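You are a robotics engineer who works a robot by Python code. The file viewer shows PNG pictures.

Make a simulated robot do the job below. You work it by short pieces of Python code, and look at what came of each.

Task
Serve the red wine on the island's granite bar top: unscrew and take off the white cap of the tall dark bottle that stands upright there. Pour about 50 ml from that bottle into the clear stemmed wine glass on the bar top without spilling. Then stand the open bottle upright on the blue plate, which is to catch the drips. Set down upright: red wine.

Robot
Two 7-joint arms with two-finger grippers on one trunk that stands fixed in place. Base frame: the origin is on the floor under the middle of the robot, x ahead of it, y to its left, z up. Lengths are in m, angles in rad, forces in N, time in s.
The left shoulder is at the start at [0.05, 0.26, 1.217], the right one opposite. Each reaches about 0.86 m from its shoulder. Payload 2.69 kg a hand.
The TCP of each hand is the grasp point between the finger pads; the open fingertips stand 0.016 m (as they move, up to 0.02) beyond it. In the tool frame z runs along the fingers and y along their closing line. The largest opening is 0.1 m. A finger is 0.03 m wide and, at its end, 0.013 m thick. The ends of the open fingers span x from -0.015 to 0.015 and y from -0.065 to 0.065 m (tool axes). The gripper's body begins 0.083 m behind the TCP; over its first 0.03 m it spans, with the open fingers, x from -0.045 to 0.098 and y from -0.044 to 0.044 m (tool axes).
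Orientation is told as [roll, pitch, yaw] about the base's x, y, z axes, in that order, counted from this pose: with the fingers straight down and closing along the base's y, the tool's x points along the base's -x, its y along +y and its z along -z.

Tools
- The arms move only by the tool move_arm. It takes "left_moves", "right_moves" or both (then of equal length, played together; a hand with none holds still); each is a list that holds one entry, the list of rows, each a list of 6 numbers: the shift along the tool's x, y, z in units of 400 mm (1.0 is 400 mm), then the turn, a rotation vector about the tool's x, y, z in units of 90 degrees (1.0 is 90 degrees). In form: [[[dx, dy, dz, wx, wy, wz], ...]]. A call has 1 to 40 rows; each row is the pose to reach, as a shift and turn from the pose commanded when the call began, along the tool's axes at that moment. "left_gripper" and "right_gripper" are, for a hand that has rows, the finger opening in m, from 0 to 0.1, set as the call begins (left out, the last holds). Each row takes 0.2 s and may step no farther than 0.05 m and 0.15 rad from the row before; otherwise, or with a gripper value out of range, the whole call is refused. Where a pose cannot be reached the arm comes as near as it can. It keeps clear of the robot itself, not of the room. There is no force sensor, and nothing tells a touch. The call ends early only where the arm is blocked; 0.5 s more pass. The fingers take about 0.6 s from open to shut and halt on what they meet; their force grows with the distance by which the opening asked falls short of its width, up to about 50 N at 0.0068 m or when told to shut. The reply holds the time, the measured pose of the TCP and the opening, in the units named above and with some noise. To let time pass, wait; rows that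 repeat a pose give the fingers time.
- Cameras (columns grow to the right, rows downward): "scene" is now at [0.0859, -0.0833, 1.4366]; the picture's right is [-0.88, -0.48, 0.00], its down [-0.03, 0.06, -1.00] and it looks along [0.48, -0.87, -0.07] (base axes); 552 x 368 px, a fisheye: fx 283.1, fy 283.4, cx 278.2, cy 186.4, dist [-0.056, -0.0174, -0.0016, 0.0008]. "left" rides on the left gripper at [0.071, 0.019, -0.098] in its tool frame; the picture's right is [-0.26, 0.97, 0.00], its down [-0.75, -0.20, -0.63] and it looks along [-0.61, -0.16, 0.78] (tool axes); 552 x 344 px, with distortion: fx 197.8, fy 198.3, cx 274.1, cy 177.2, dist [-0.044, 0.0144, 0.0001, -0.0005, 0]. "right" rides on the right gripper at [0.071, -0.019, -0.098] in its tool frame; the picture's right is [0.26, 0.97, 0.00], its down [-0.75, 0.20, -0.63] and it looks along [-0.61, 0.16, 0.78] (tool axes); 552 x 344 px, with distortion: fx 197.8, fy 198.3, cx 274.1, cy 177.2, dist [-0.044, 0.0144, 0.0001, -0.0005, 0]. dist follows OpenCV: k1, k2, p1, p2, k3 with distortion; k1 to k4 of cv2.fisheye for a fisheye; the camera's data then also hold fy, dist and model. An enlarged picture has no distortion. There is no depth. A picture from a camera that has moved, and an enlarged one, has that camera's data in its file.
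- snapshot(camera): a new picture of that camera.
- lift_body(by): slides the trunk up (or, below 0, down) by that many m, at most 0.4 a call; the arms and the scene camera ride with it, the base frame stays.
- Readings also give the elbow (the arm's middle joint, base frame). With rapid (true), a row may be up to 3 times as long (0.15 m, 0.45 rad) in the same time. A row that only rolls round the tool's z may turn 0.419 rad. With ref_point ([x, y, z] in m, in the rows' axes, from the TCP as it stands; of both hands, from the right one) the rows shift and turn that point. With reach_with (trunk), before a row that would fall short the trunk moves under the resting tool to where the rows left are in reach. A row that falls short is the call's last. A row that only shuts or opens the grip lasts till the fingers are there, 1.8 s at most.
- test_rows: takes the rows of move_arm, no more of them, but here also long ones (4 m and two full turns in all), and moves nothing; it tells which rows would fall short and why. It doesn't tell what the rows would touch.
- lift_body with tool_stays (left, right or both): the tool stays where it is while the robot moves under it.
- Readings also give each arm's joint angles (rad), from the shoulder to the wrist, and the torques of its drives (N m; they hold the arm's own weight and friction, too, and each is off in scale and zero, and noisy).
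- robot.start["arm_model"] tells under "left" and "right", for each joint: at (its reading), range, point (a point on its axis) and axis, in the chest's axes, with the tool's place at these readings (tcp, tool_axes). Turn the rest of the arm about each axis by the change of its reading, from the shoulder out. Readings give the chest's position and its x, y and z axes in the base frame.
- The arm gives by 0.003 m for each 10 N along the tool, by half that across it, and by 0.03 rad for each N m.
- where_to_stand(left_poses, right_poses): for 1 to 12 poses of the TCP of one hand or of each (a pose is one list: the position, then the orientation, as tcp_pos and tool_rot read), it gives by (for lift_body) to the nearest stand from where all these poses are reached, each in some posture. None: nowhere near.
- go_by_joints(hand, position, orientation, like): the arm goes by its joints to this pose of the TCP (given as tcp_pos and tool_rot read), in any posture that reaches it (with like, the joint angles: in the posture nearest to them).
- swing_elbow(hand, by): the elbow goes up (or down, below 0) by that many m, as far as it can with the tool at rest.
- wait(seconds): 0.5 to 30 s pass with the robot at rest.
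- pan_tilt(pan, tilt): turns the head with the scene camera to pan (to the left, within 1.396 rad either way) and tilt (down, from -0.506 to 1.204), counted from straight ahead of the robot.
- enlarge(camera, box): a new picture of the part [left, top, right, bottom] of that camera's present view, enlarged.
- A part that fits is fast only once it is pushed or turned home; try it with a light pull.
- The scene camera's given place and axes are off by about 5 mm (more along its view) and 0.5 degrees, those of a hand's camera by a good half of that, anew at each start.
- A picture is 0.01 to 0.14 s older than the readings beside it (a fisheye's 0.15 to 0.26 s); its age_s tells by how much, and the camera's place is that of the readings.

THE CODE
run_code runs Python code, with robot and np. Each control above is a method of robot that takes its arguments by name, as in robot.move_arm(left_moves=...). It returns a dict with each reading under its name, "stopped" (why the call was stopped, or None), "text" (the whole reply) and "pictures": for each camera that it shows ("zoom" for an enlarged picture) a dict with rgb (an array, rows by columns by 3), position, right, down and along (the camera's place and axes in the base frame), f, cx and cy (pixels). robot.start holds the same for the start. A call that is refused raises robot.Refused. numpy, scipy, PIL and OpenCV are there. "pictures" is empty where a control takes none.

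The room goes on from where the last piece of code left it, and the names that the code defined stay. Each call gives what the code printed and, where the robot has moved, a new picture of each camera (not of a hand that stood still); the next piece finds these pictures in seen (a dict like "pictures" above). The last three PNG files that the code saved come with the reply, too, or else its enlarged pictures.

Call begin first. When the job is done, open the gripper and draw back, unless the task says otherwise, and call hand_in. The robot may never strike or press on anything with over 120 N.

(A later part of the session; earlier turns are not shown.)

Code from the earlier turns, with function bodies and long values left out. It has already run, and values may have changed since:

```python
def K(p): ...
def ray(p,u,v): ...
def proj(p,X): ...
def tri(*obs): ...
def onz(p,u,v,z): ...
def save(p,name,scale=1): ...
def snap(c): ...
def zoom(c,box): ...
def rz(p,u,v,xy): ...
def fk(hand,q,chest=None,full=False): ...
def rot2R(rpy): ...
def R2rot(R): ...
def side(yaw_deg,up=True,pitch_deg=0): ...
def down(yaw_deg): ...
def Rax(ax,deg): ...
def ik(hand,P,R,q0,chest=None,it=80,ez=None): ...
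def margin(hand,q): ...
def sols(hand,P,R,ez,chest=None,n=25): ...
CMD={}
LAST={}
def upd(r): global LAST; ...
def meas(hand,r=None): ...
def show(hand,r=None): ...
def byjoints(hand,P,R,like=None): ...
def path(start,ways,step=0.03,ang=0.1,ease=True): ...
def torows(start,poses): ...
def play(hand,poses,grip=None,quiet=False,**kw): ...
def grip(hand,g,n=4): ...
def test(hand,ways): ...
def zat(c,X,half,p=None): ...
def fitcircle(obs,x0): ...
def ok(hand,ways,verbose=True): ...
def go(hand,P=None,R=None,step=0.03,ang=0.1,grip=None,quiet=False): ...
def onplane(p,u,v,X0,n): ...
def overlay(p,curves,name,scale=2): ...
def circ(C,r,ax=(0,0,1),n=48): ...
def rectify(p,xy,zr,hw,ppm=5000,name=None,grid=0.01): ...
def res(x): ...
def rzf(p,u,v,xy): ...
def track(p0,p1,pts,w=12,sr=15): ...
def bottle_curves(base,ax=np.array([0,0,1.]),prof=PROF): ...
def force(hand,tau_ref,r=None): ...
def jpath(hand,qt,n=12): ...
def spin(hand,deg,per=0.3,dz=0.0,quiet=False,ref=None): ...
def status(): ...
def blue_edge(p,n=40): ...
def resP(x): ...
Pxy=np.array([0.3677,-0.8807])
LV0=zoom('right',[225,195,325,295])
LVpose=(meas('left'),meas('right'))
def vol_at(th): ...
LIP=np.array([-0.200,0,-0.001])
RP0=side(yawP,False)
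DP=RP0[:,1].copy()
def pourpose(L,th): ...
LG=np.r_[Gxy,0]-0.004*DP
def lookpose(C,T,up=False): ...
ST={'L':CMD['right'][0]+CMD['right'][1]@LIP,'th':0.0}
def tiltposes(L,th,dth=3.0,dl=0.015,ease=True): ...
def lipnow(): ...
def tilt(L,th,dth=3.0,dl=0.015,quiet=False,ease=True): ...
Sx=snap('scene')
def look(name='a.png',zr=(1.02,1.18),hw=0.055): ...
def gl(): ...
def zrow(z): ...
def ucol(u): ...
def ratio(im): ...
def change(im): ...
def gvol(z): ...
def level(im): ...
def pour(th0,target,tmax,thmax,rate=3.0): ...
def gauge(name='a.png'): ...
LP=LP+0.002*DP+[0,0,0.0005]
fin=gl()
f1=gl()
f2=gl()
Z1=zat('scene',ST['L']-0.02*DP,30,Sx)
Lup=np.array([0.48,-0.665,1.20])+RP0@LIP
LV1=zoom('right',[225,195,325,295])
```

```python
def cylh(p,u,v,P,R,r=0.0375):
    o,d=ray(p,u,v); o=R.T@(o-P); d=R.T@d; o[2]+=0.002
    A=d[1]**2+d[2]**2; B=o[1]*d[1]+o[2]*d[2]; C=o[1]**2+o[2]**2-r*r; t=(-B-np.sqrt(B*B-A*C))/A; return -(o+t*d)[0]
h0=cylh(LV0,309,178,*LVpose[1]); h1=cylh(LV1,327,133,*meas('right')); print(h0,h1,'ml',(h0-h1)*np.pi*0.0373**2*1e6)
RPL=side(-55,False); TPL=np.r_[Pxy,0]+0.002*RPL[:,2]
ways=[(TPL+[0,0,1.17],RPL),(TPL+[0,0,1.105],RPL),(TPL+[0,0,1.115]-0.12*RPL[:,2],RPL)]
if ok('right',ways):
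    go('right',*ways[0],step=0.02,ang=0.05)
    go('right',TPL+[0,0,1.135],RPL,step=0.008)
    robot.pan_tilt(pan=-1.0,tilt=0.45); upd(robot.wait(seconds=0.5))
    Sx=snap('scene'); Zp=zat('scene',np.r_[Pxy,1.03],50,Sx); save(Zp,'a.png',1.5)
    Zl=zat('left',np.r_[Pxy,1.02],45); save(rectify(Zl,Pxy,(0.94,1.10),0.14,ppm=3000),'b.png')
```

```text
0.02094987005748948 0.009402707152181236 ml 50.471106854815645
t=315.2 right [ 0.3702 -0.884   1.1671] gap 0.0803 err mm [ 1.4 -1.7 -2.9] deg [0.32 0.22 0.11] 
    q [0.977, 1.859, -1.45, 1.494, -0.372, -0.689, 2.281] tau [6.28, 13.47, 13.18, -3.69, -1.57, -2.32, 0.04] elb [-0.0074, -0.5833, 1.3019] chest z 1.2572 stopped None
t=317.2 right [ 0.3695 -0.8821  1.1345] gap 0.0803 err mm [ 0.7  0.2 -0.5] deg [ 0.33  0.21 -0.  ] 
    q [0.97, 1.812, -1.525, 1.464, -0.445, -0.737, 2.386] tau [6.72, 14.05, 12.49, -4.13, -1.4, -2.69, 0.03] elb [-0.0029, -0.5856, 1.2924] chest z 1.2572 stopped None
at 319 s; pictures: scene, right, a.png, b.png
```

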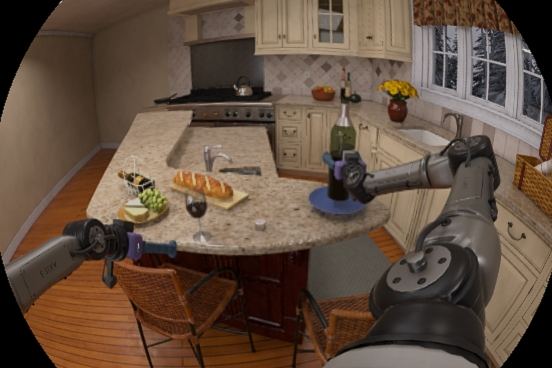

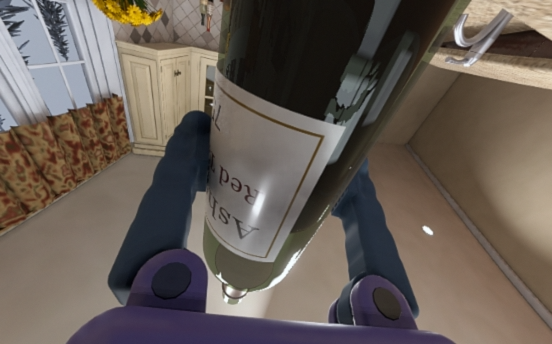

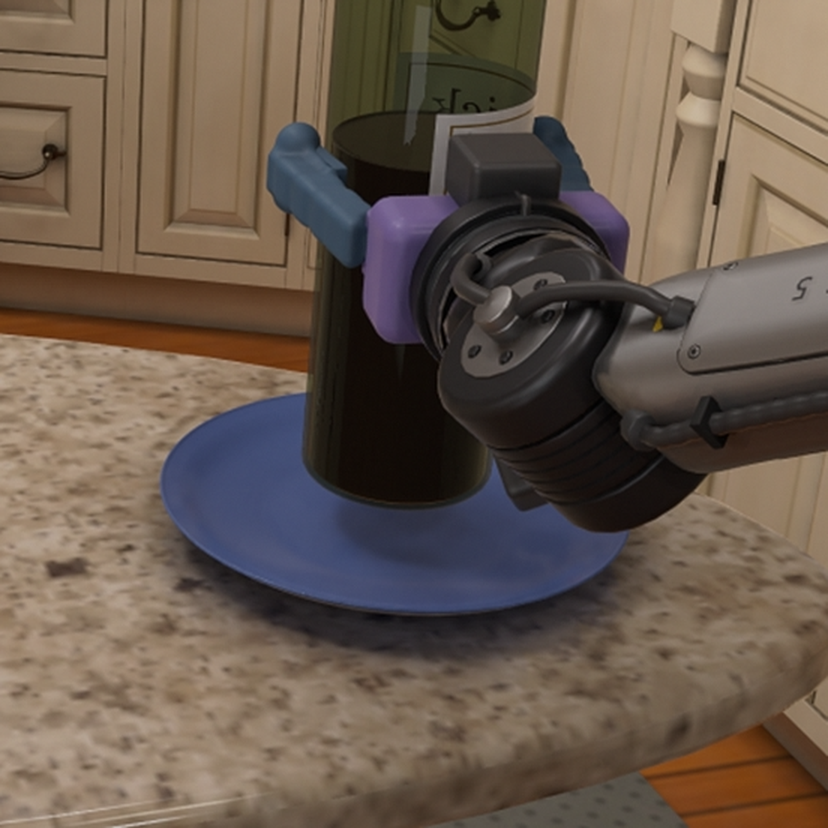

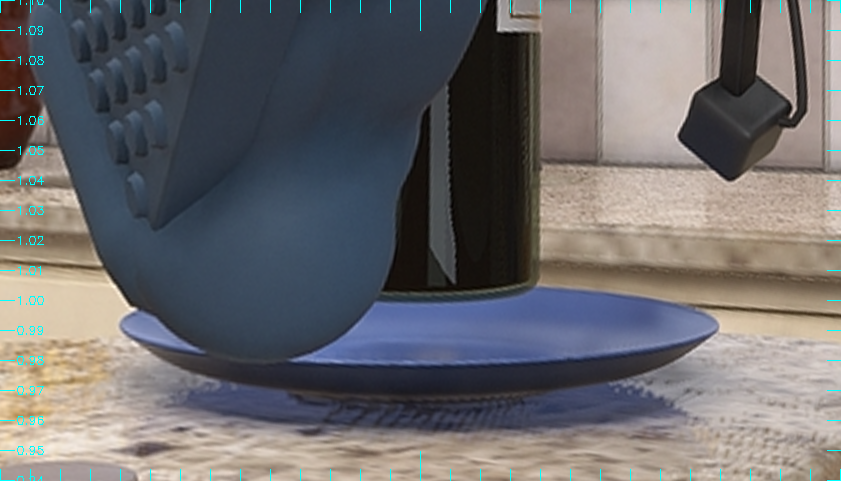

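```python
go('right',TPL+[0,0,1.124],RPL,step=0.004); tR3=LAST['right_joint torques']
for k in range(12):
    go('right',CMD['right'][0]+[0,0,-0.002],step=0.002,quiet=True)
    F=force('right',tR3); print(round(CMD['right'][0][2],4),meas('right')[0],F,round(lipnow()[1],2))
    if F[2]<-9: break
show('right')
Zl=zat('left',np.r_[Pxy,1.02],45); save(rectify(Zl,Pxy,(0.94,1.10),0.14,ppm=3000),'b.png')
Zp=zat('scene',np.r_[Pxy,1.03],50,Sx); save(Zp,'a.png',1.5)
```

```text
t=320.4 right [ 0.3685 -0.8829  1.1227] gap 0.0803 err mm [-0.3 -0.6 -1.3] deg [ 0.05 -0.   -0.06] 
    q [0.965, 1.796, -1.555, 1.449, -0.48, -0.756, 2.436] tau [6.85, 15.07, 12.32, -3.85, -1.48, -2.8, 0.08] elb [0.0048, -0.5864, 1.2861] chest z 1.2572 stopped None
1.122 [ 0.3688 -0.8831  1.1218] [-0.7  1.1 -0.6] 0.1
1.12 [ 0.3688 -0.8838  1.1184] [ 1.3 -2.1 -0.6] 0.22
1.118 [ 0.3686 -0.8826  1.1158] [ 1.5 -2.2 -0.7] 0.01
1.116 [ 0.3696 -0.8829  1.1135] [ 0.5 -0.8 -0.2] 0.16
1.114 [ 0.369  -0.8828  1.1128] [ 2.4 -2.9 -0.9] 0.01
1.112 [ 0.369  -0.883   1.1126] [ 0.8 -1.7 -3.2] 0.16
1.11 [ 0.3689 -0.8819  1.1125] [-1.  -0.1 -9.1] 0.39
t=324.2 right [ 0.3689 -0.8819  1.1125] gap 0.0803 err mm [0.1 0.4 2.5] deg [-0.27 -0.28 -0.01] 
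    q [0.958, 1.775, -1.58, 1.433, -0.504, -0.782, 2.477] tau [3.92, 11.77, 7.73, -2.71, -0.64, -1.56, 0.08] elb [0.0134, -0.5877, 1.2823] chest z 1.2566 stopped None
at 324 s; pictures: scene, right, b.png, a.png
```

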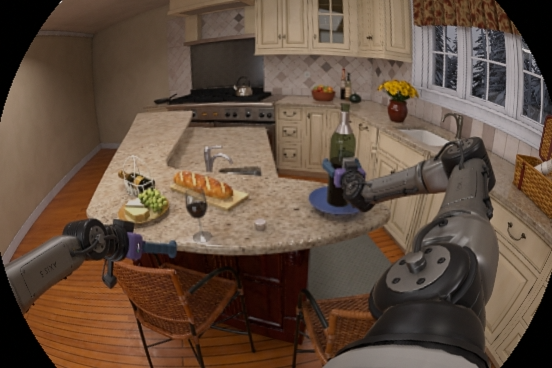

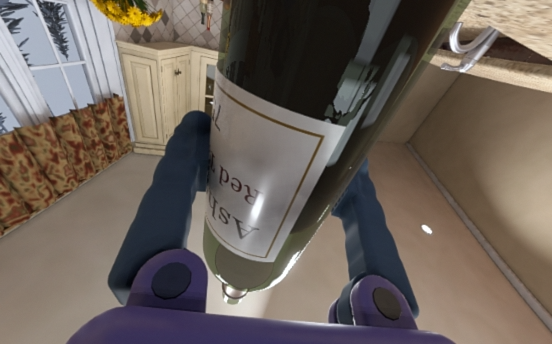

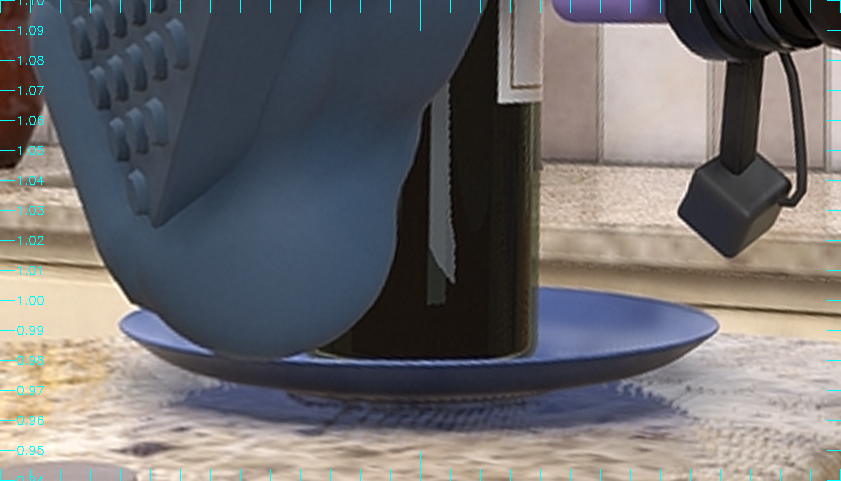

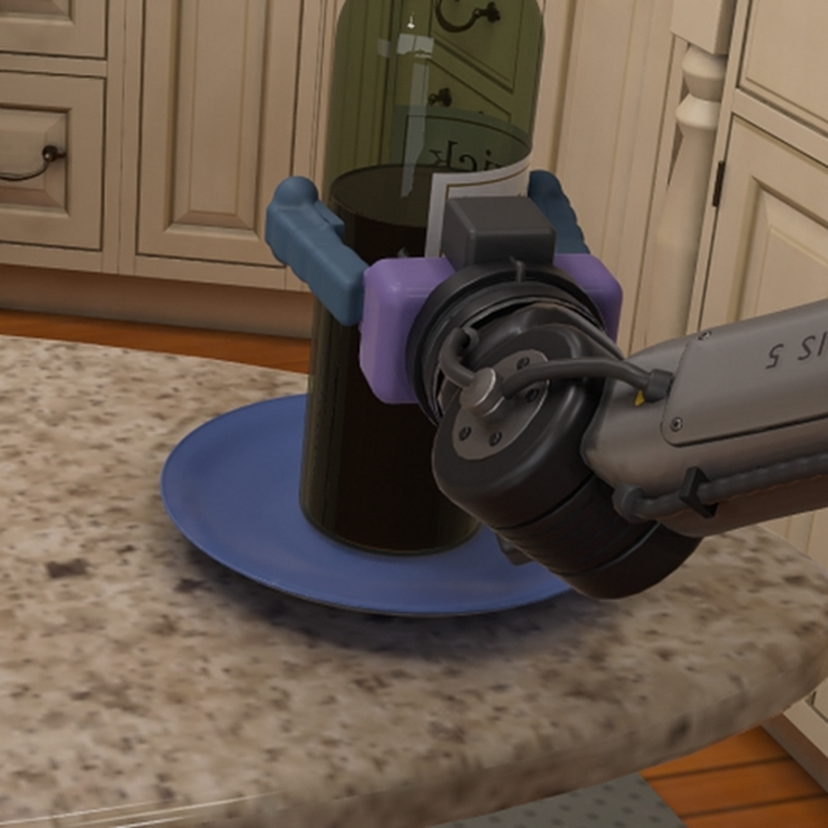

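```python
go('right',CMD['right'][0]+[0,0,-0.001],step=0.002,quiet=True); print(meas('right')[0],force('right',tR3))
r=upd(robot.move_arm(right_moves=[[[0,0,0,0,0,0]]],right_gripper=0.1)); upd(robot.wait(seconds=1.0)); show('right')
save(snap('right'),'a.png',1.5)
go('right',CMD['right'][0]-0.05*RPL[:,2]+[0,0,0.008],step=0.012)
go('right',CMD['right'][0]-0.09*RPL[:,2]+[0,0,0.03],step=0.02)
```

```text
[ 0.3689 -0.8819  1.1124] [ -0.4  -1.3 -12.7]
t=326.8 right [ 0.3676 -0.8818  1.1095] gap 0.0998 err mm [-1.2  0.5  0.5] deg [0.21 0.04 0.05] 
    q [0.955, 1.768, -1.583, 1.426, -0.501, -0.777, 2.48] tau [3.67, 10.84, 7.2, -2.11, -0.39, -0.93, 0.05] elb [0.014, -0.5873, 1.2823] chest z 1.2568 stopped None
t=328.8 right [ 0.3394 -0.8424  1.1156] gap 0.0998 err mm [-0.8 -1.  -1.4] deg [ 0.21  0.04 -0.18] 
    q [0.941, 1.89, -1.604, 1.653, -0.482, -0.887, 2.454] tau [2.2, 10.17, 7.58, -2.05, -0.38, -0.81, 0.01] elb [-0.0181, -0.5806, 1.3064] chest z 1.2568 stopped None
t=330.7 right [ 0.2892 -0.7697  1.1451] gap 0.0998 err mm [ 0.7 -2.  -1.9] deg [ 0.15  0.05 -0.06] 
    q [0.932, 2.112, -1.623, 2.021, -0.461, -1.026, 2.398] tau [-0.09, 9.68, 7.12, -1.44, -0.51, -0.78, -0.01] elb [-0.0717, -0.5518, 1.3478] chest z 1.2568 stopped None
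at 331 s; pictures: scene, right, a.png
```

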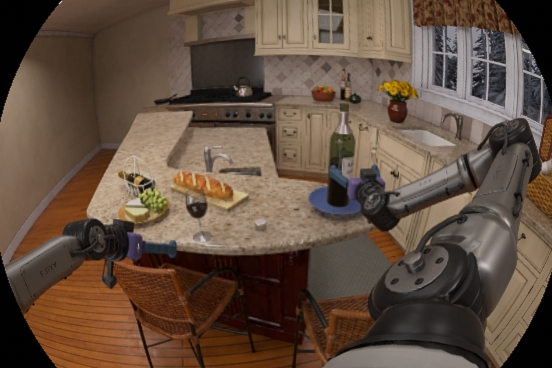

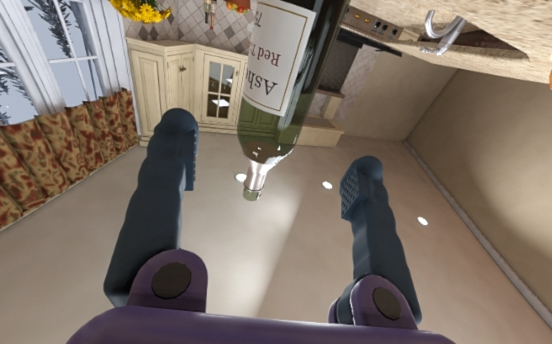

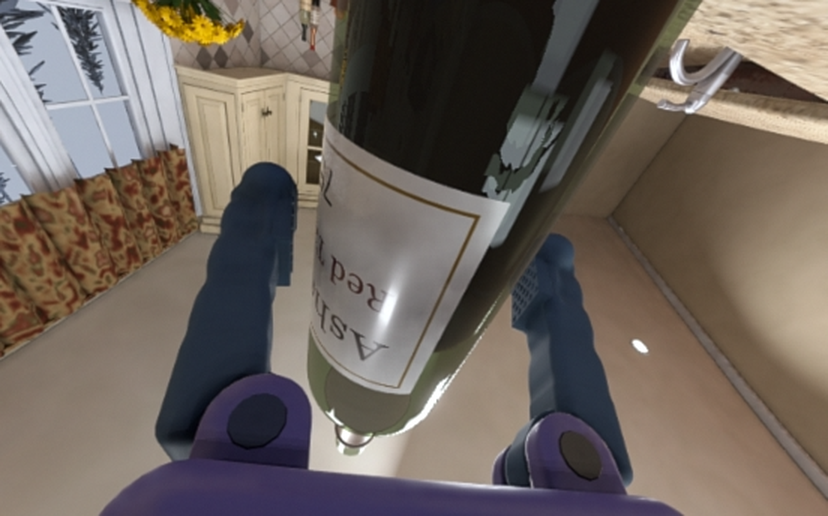

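```python
gauge('c.png')
go('right',[0.20,-0.70,1.20],side(-60,False),step=0.025)
go('left',CMD['left'][0]+[-0.06,0.20,0.05],step=0.03)
robot.pan_tilt(pan=-0.85,tilt=0.45); upd(robot.wait(seconds=3.0))
Sx=snap('scene')
Za=zat('scene',[0.50,-0.68,1.08],125,Sx); save(Za,'a.png',1.6)
Zb=zat('scene',[0.58,-0.56,1.0],55,Sx); Zc=zat('scene',np.r_[Pxy,1.12],70,Sx); save(np.hstack([Zb['rgb'],Zc['rgb']]),'b.png')
```

```text
t=332.7 right [ 0.1997 -0.6986  1.1984] gap 0.0998 err mm [-0.3  1.4 -1.6] deg [ 0.27  0.06 -0.1 ] 
    q [0.932, 2.47, -1.641, 2.405, -0.412, -1.11, 2.351] tau [-4.42, 7.3, 5.65, -0.72, -0.56, -0.9, -0.01] elb [-0.151, -0.4805, 1.3989] chest z 1.2568 stopped None
t=335.9 left [ 0.5157 -0.1043  1.1307] gap 0.1 err mm [ 0.3 -0.7 -1.7] deg [ 0.04 -0.03  0.05] 
    q [2.171, 0.119, -2.306, 1.717, -0.667, 0.03, 2.869] tau [16.61, 1.7, 5.43, -3.94, 0.15, -0.87, -0.03] elb [0.3286, 0.2872, 1.4306] chest z 1.2573 stopped None
at 340 s; pictures: scene, right, left, c.png, a.png, b.png
```

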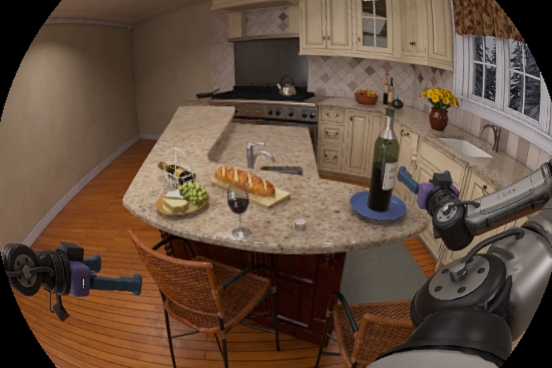

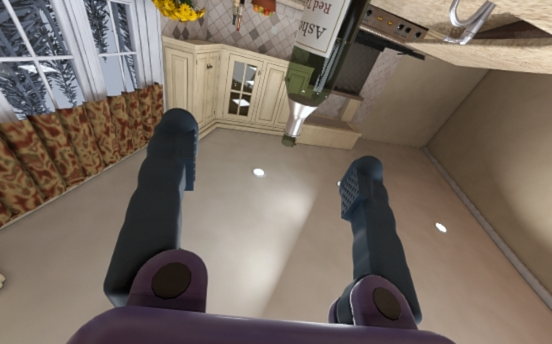

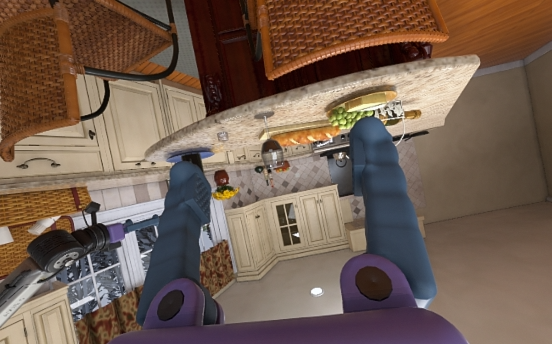

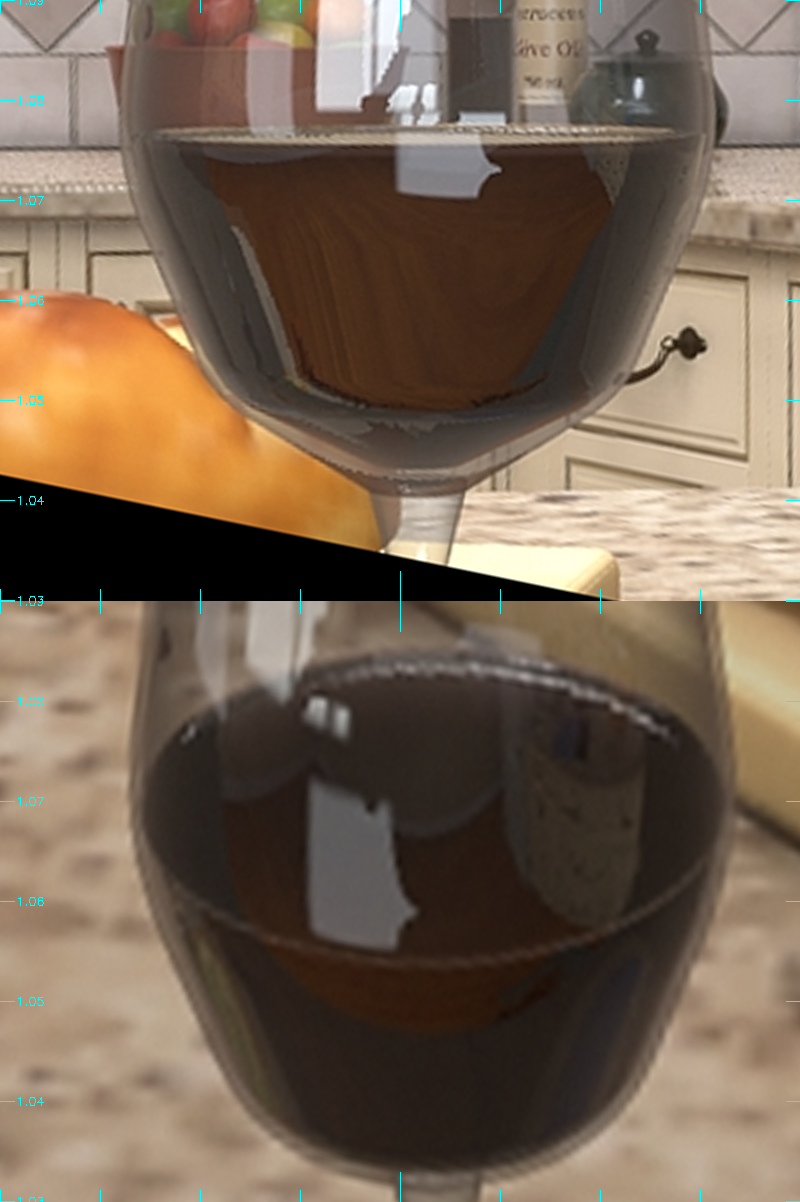

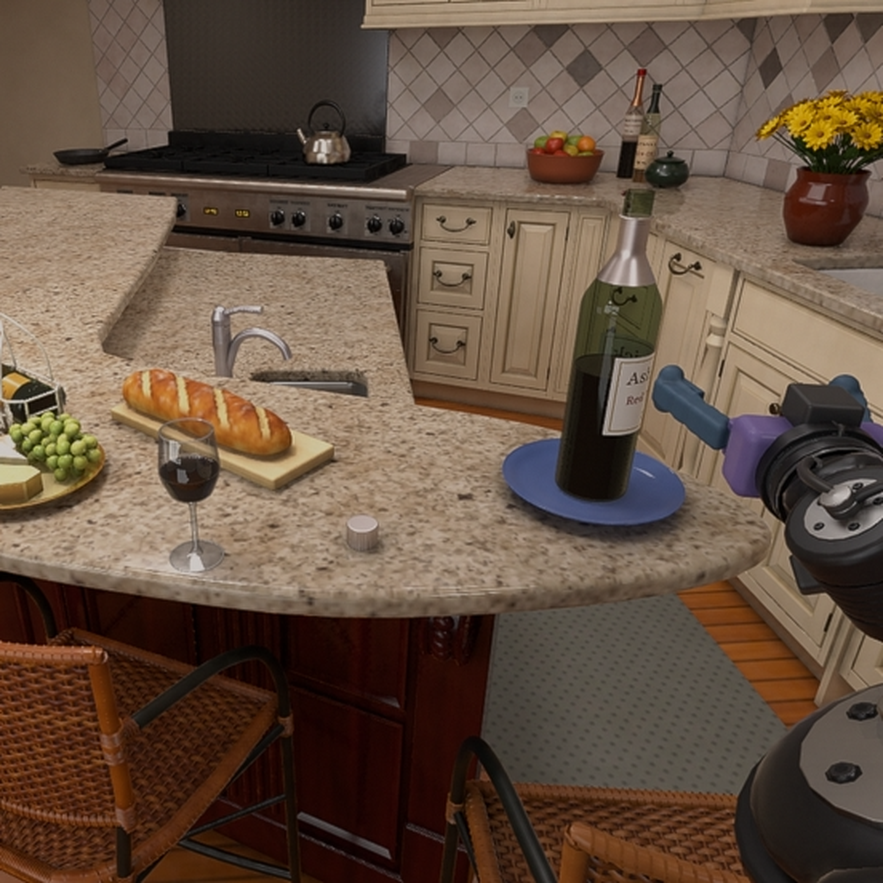

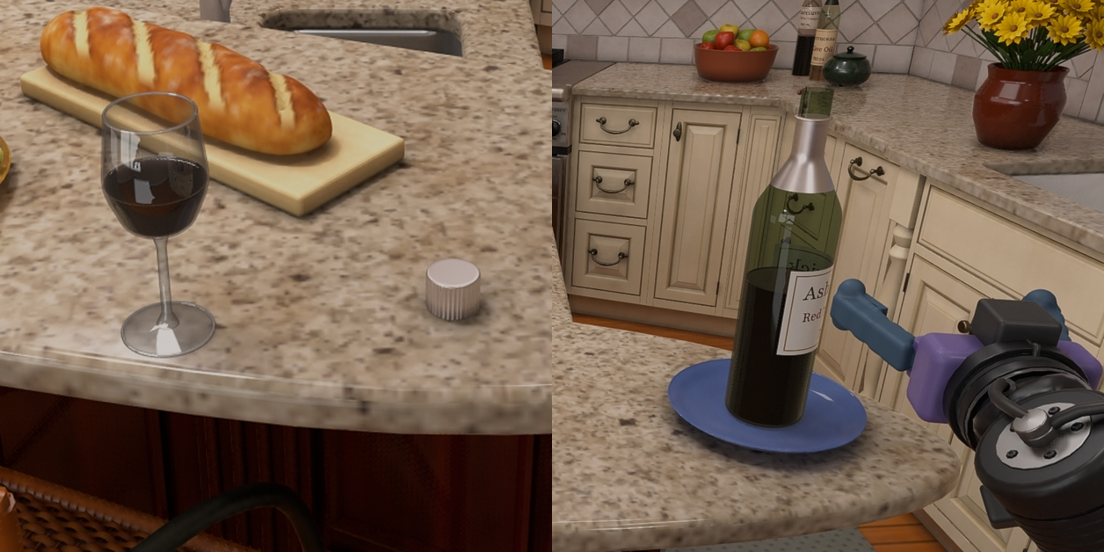

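Request:
hand_in()

```text
Handed in.
```

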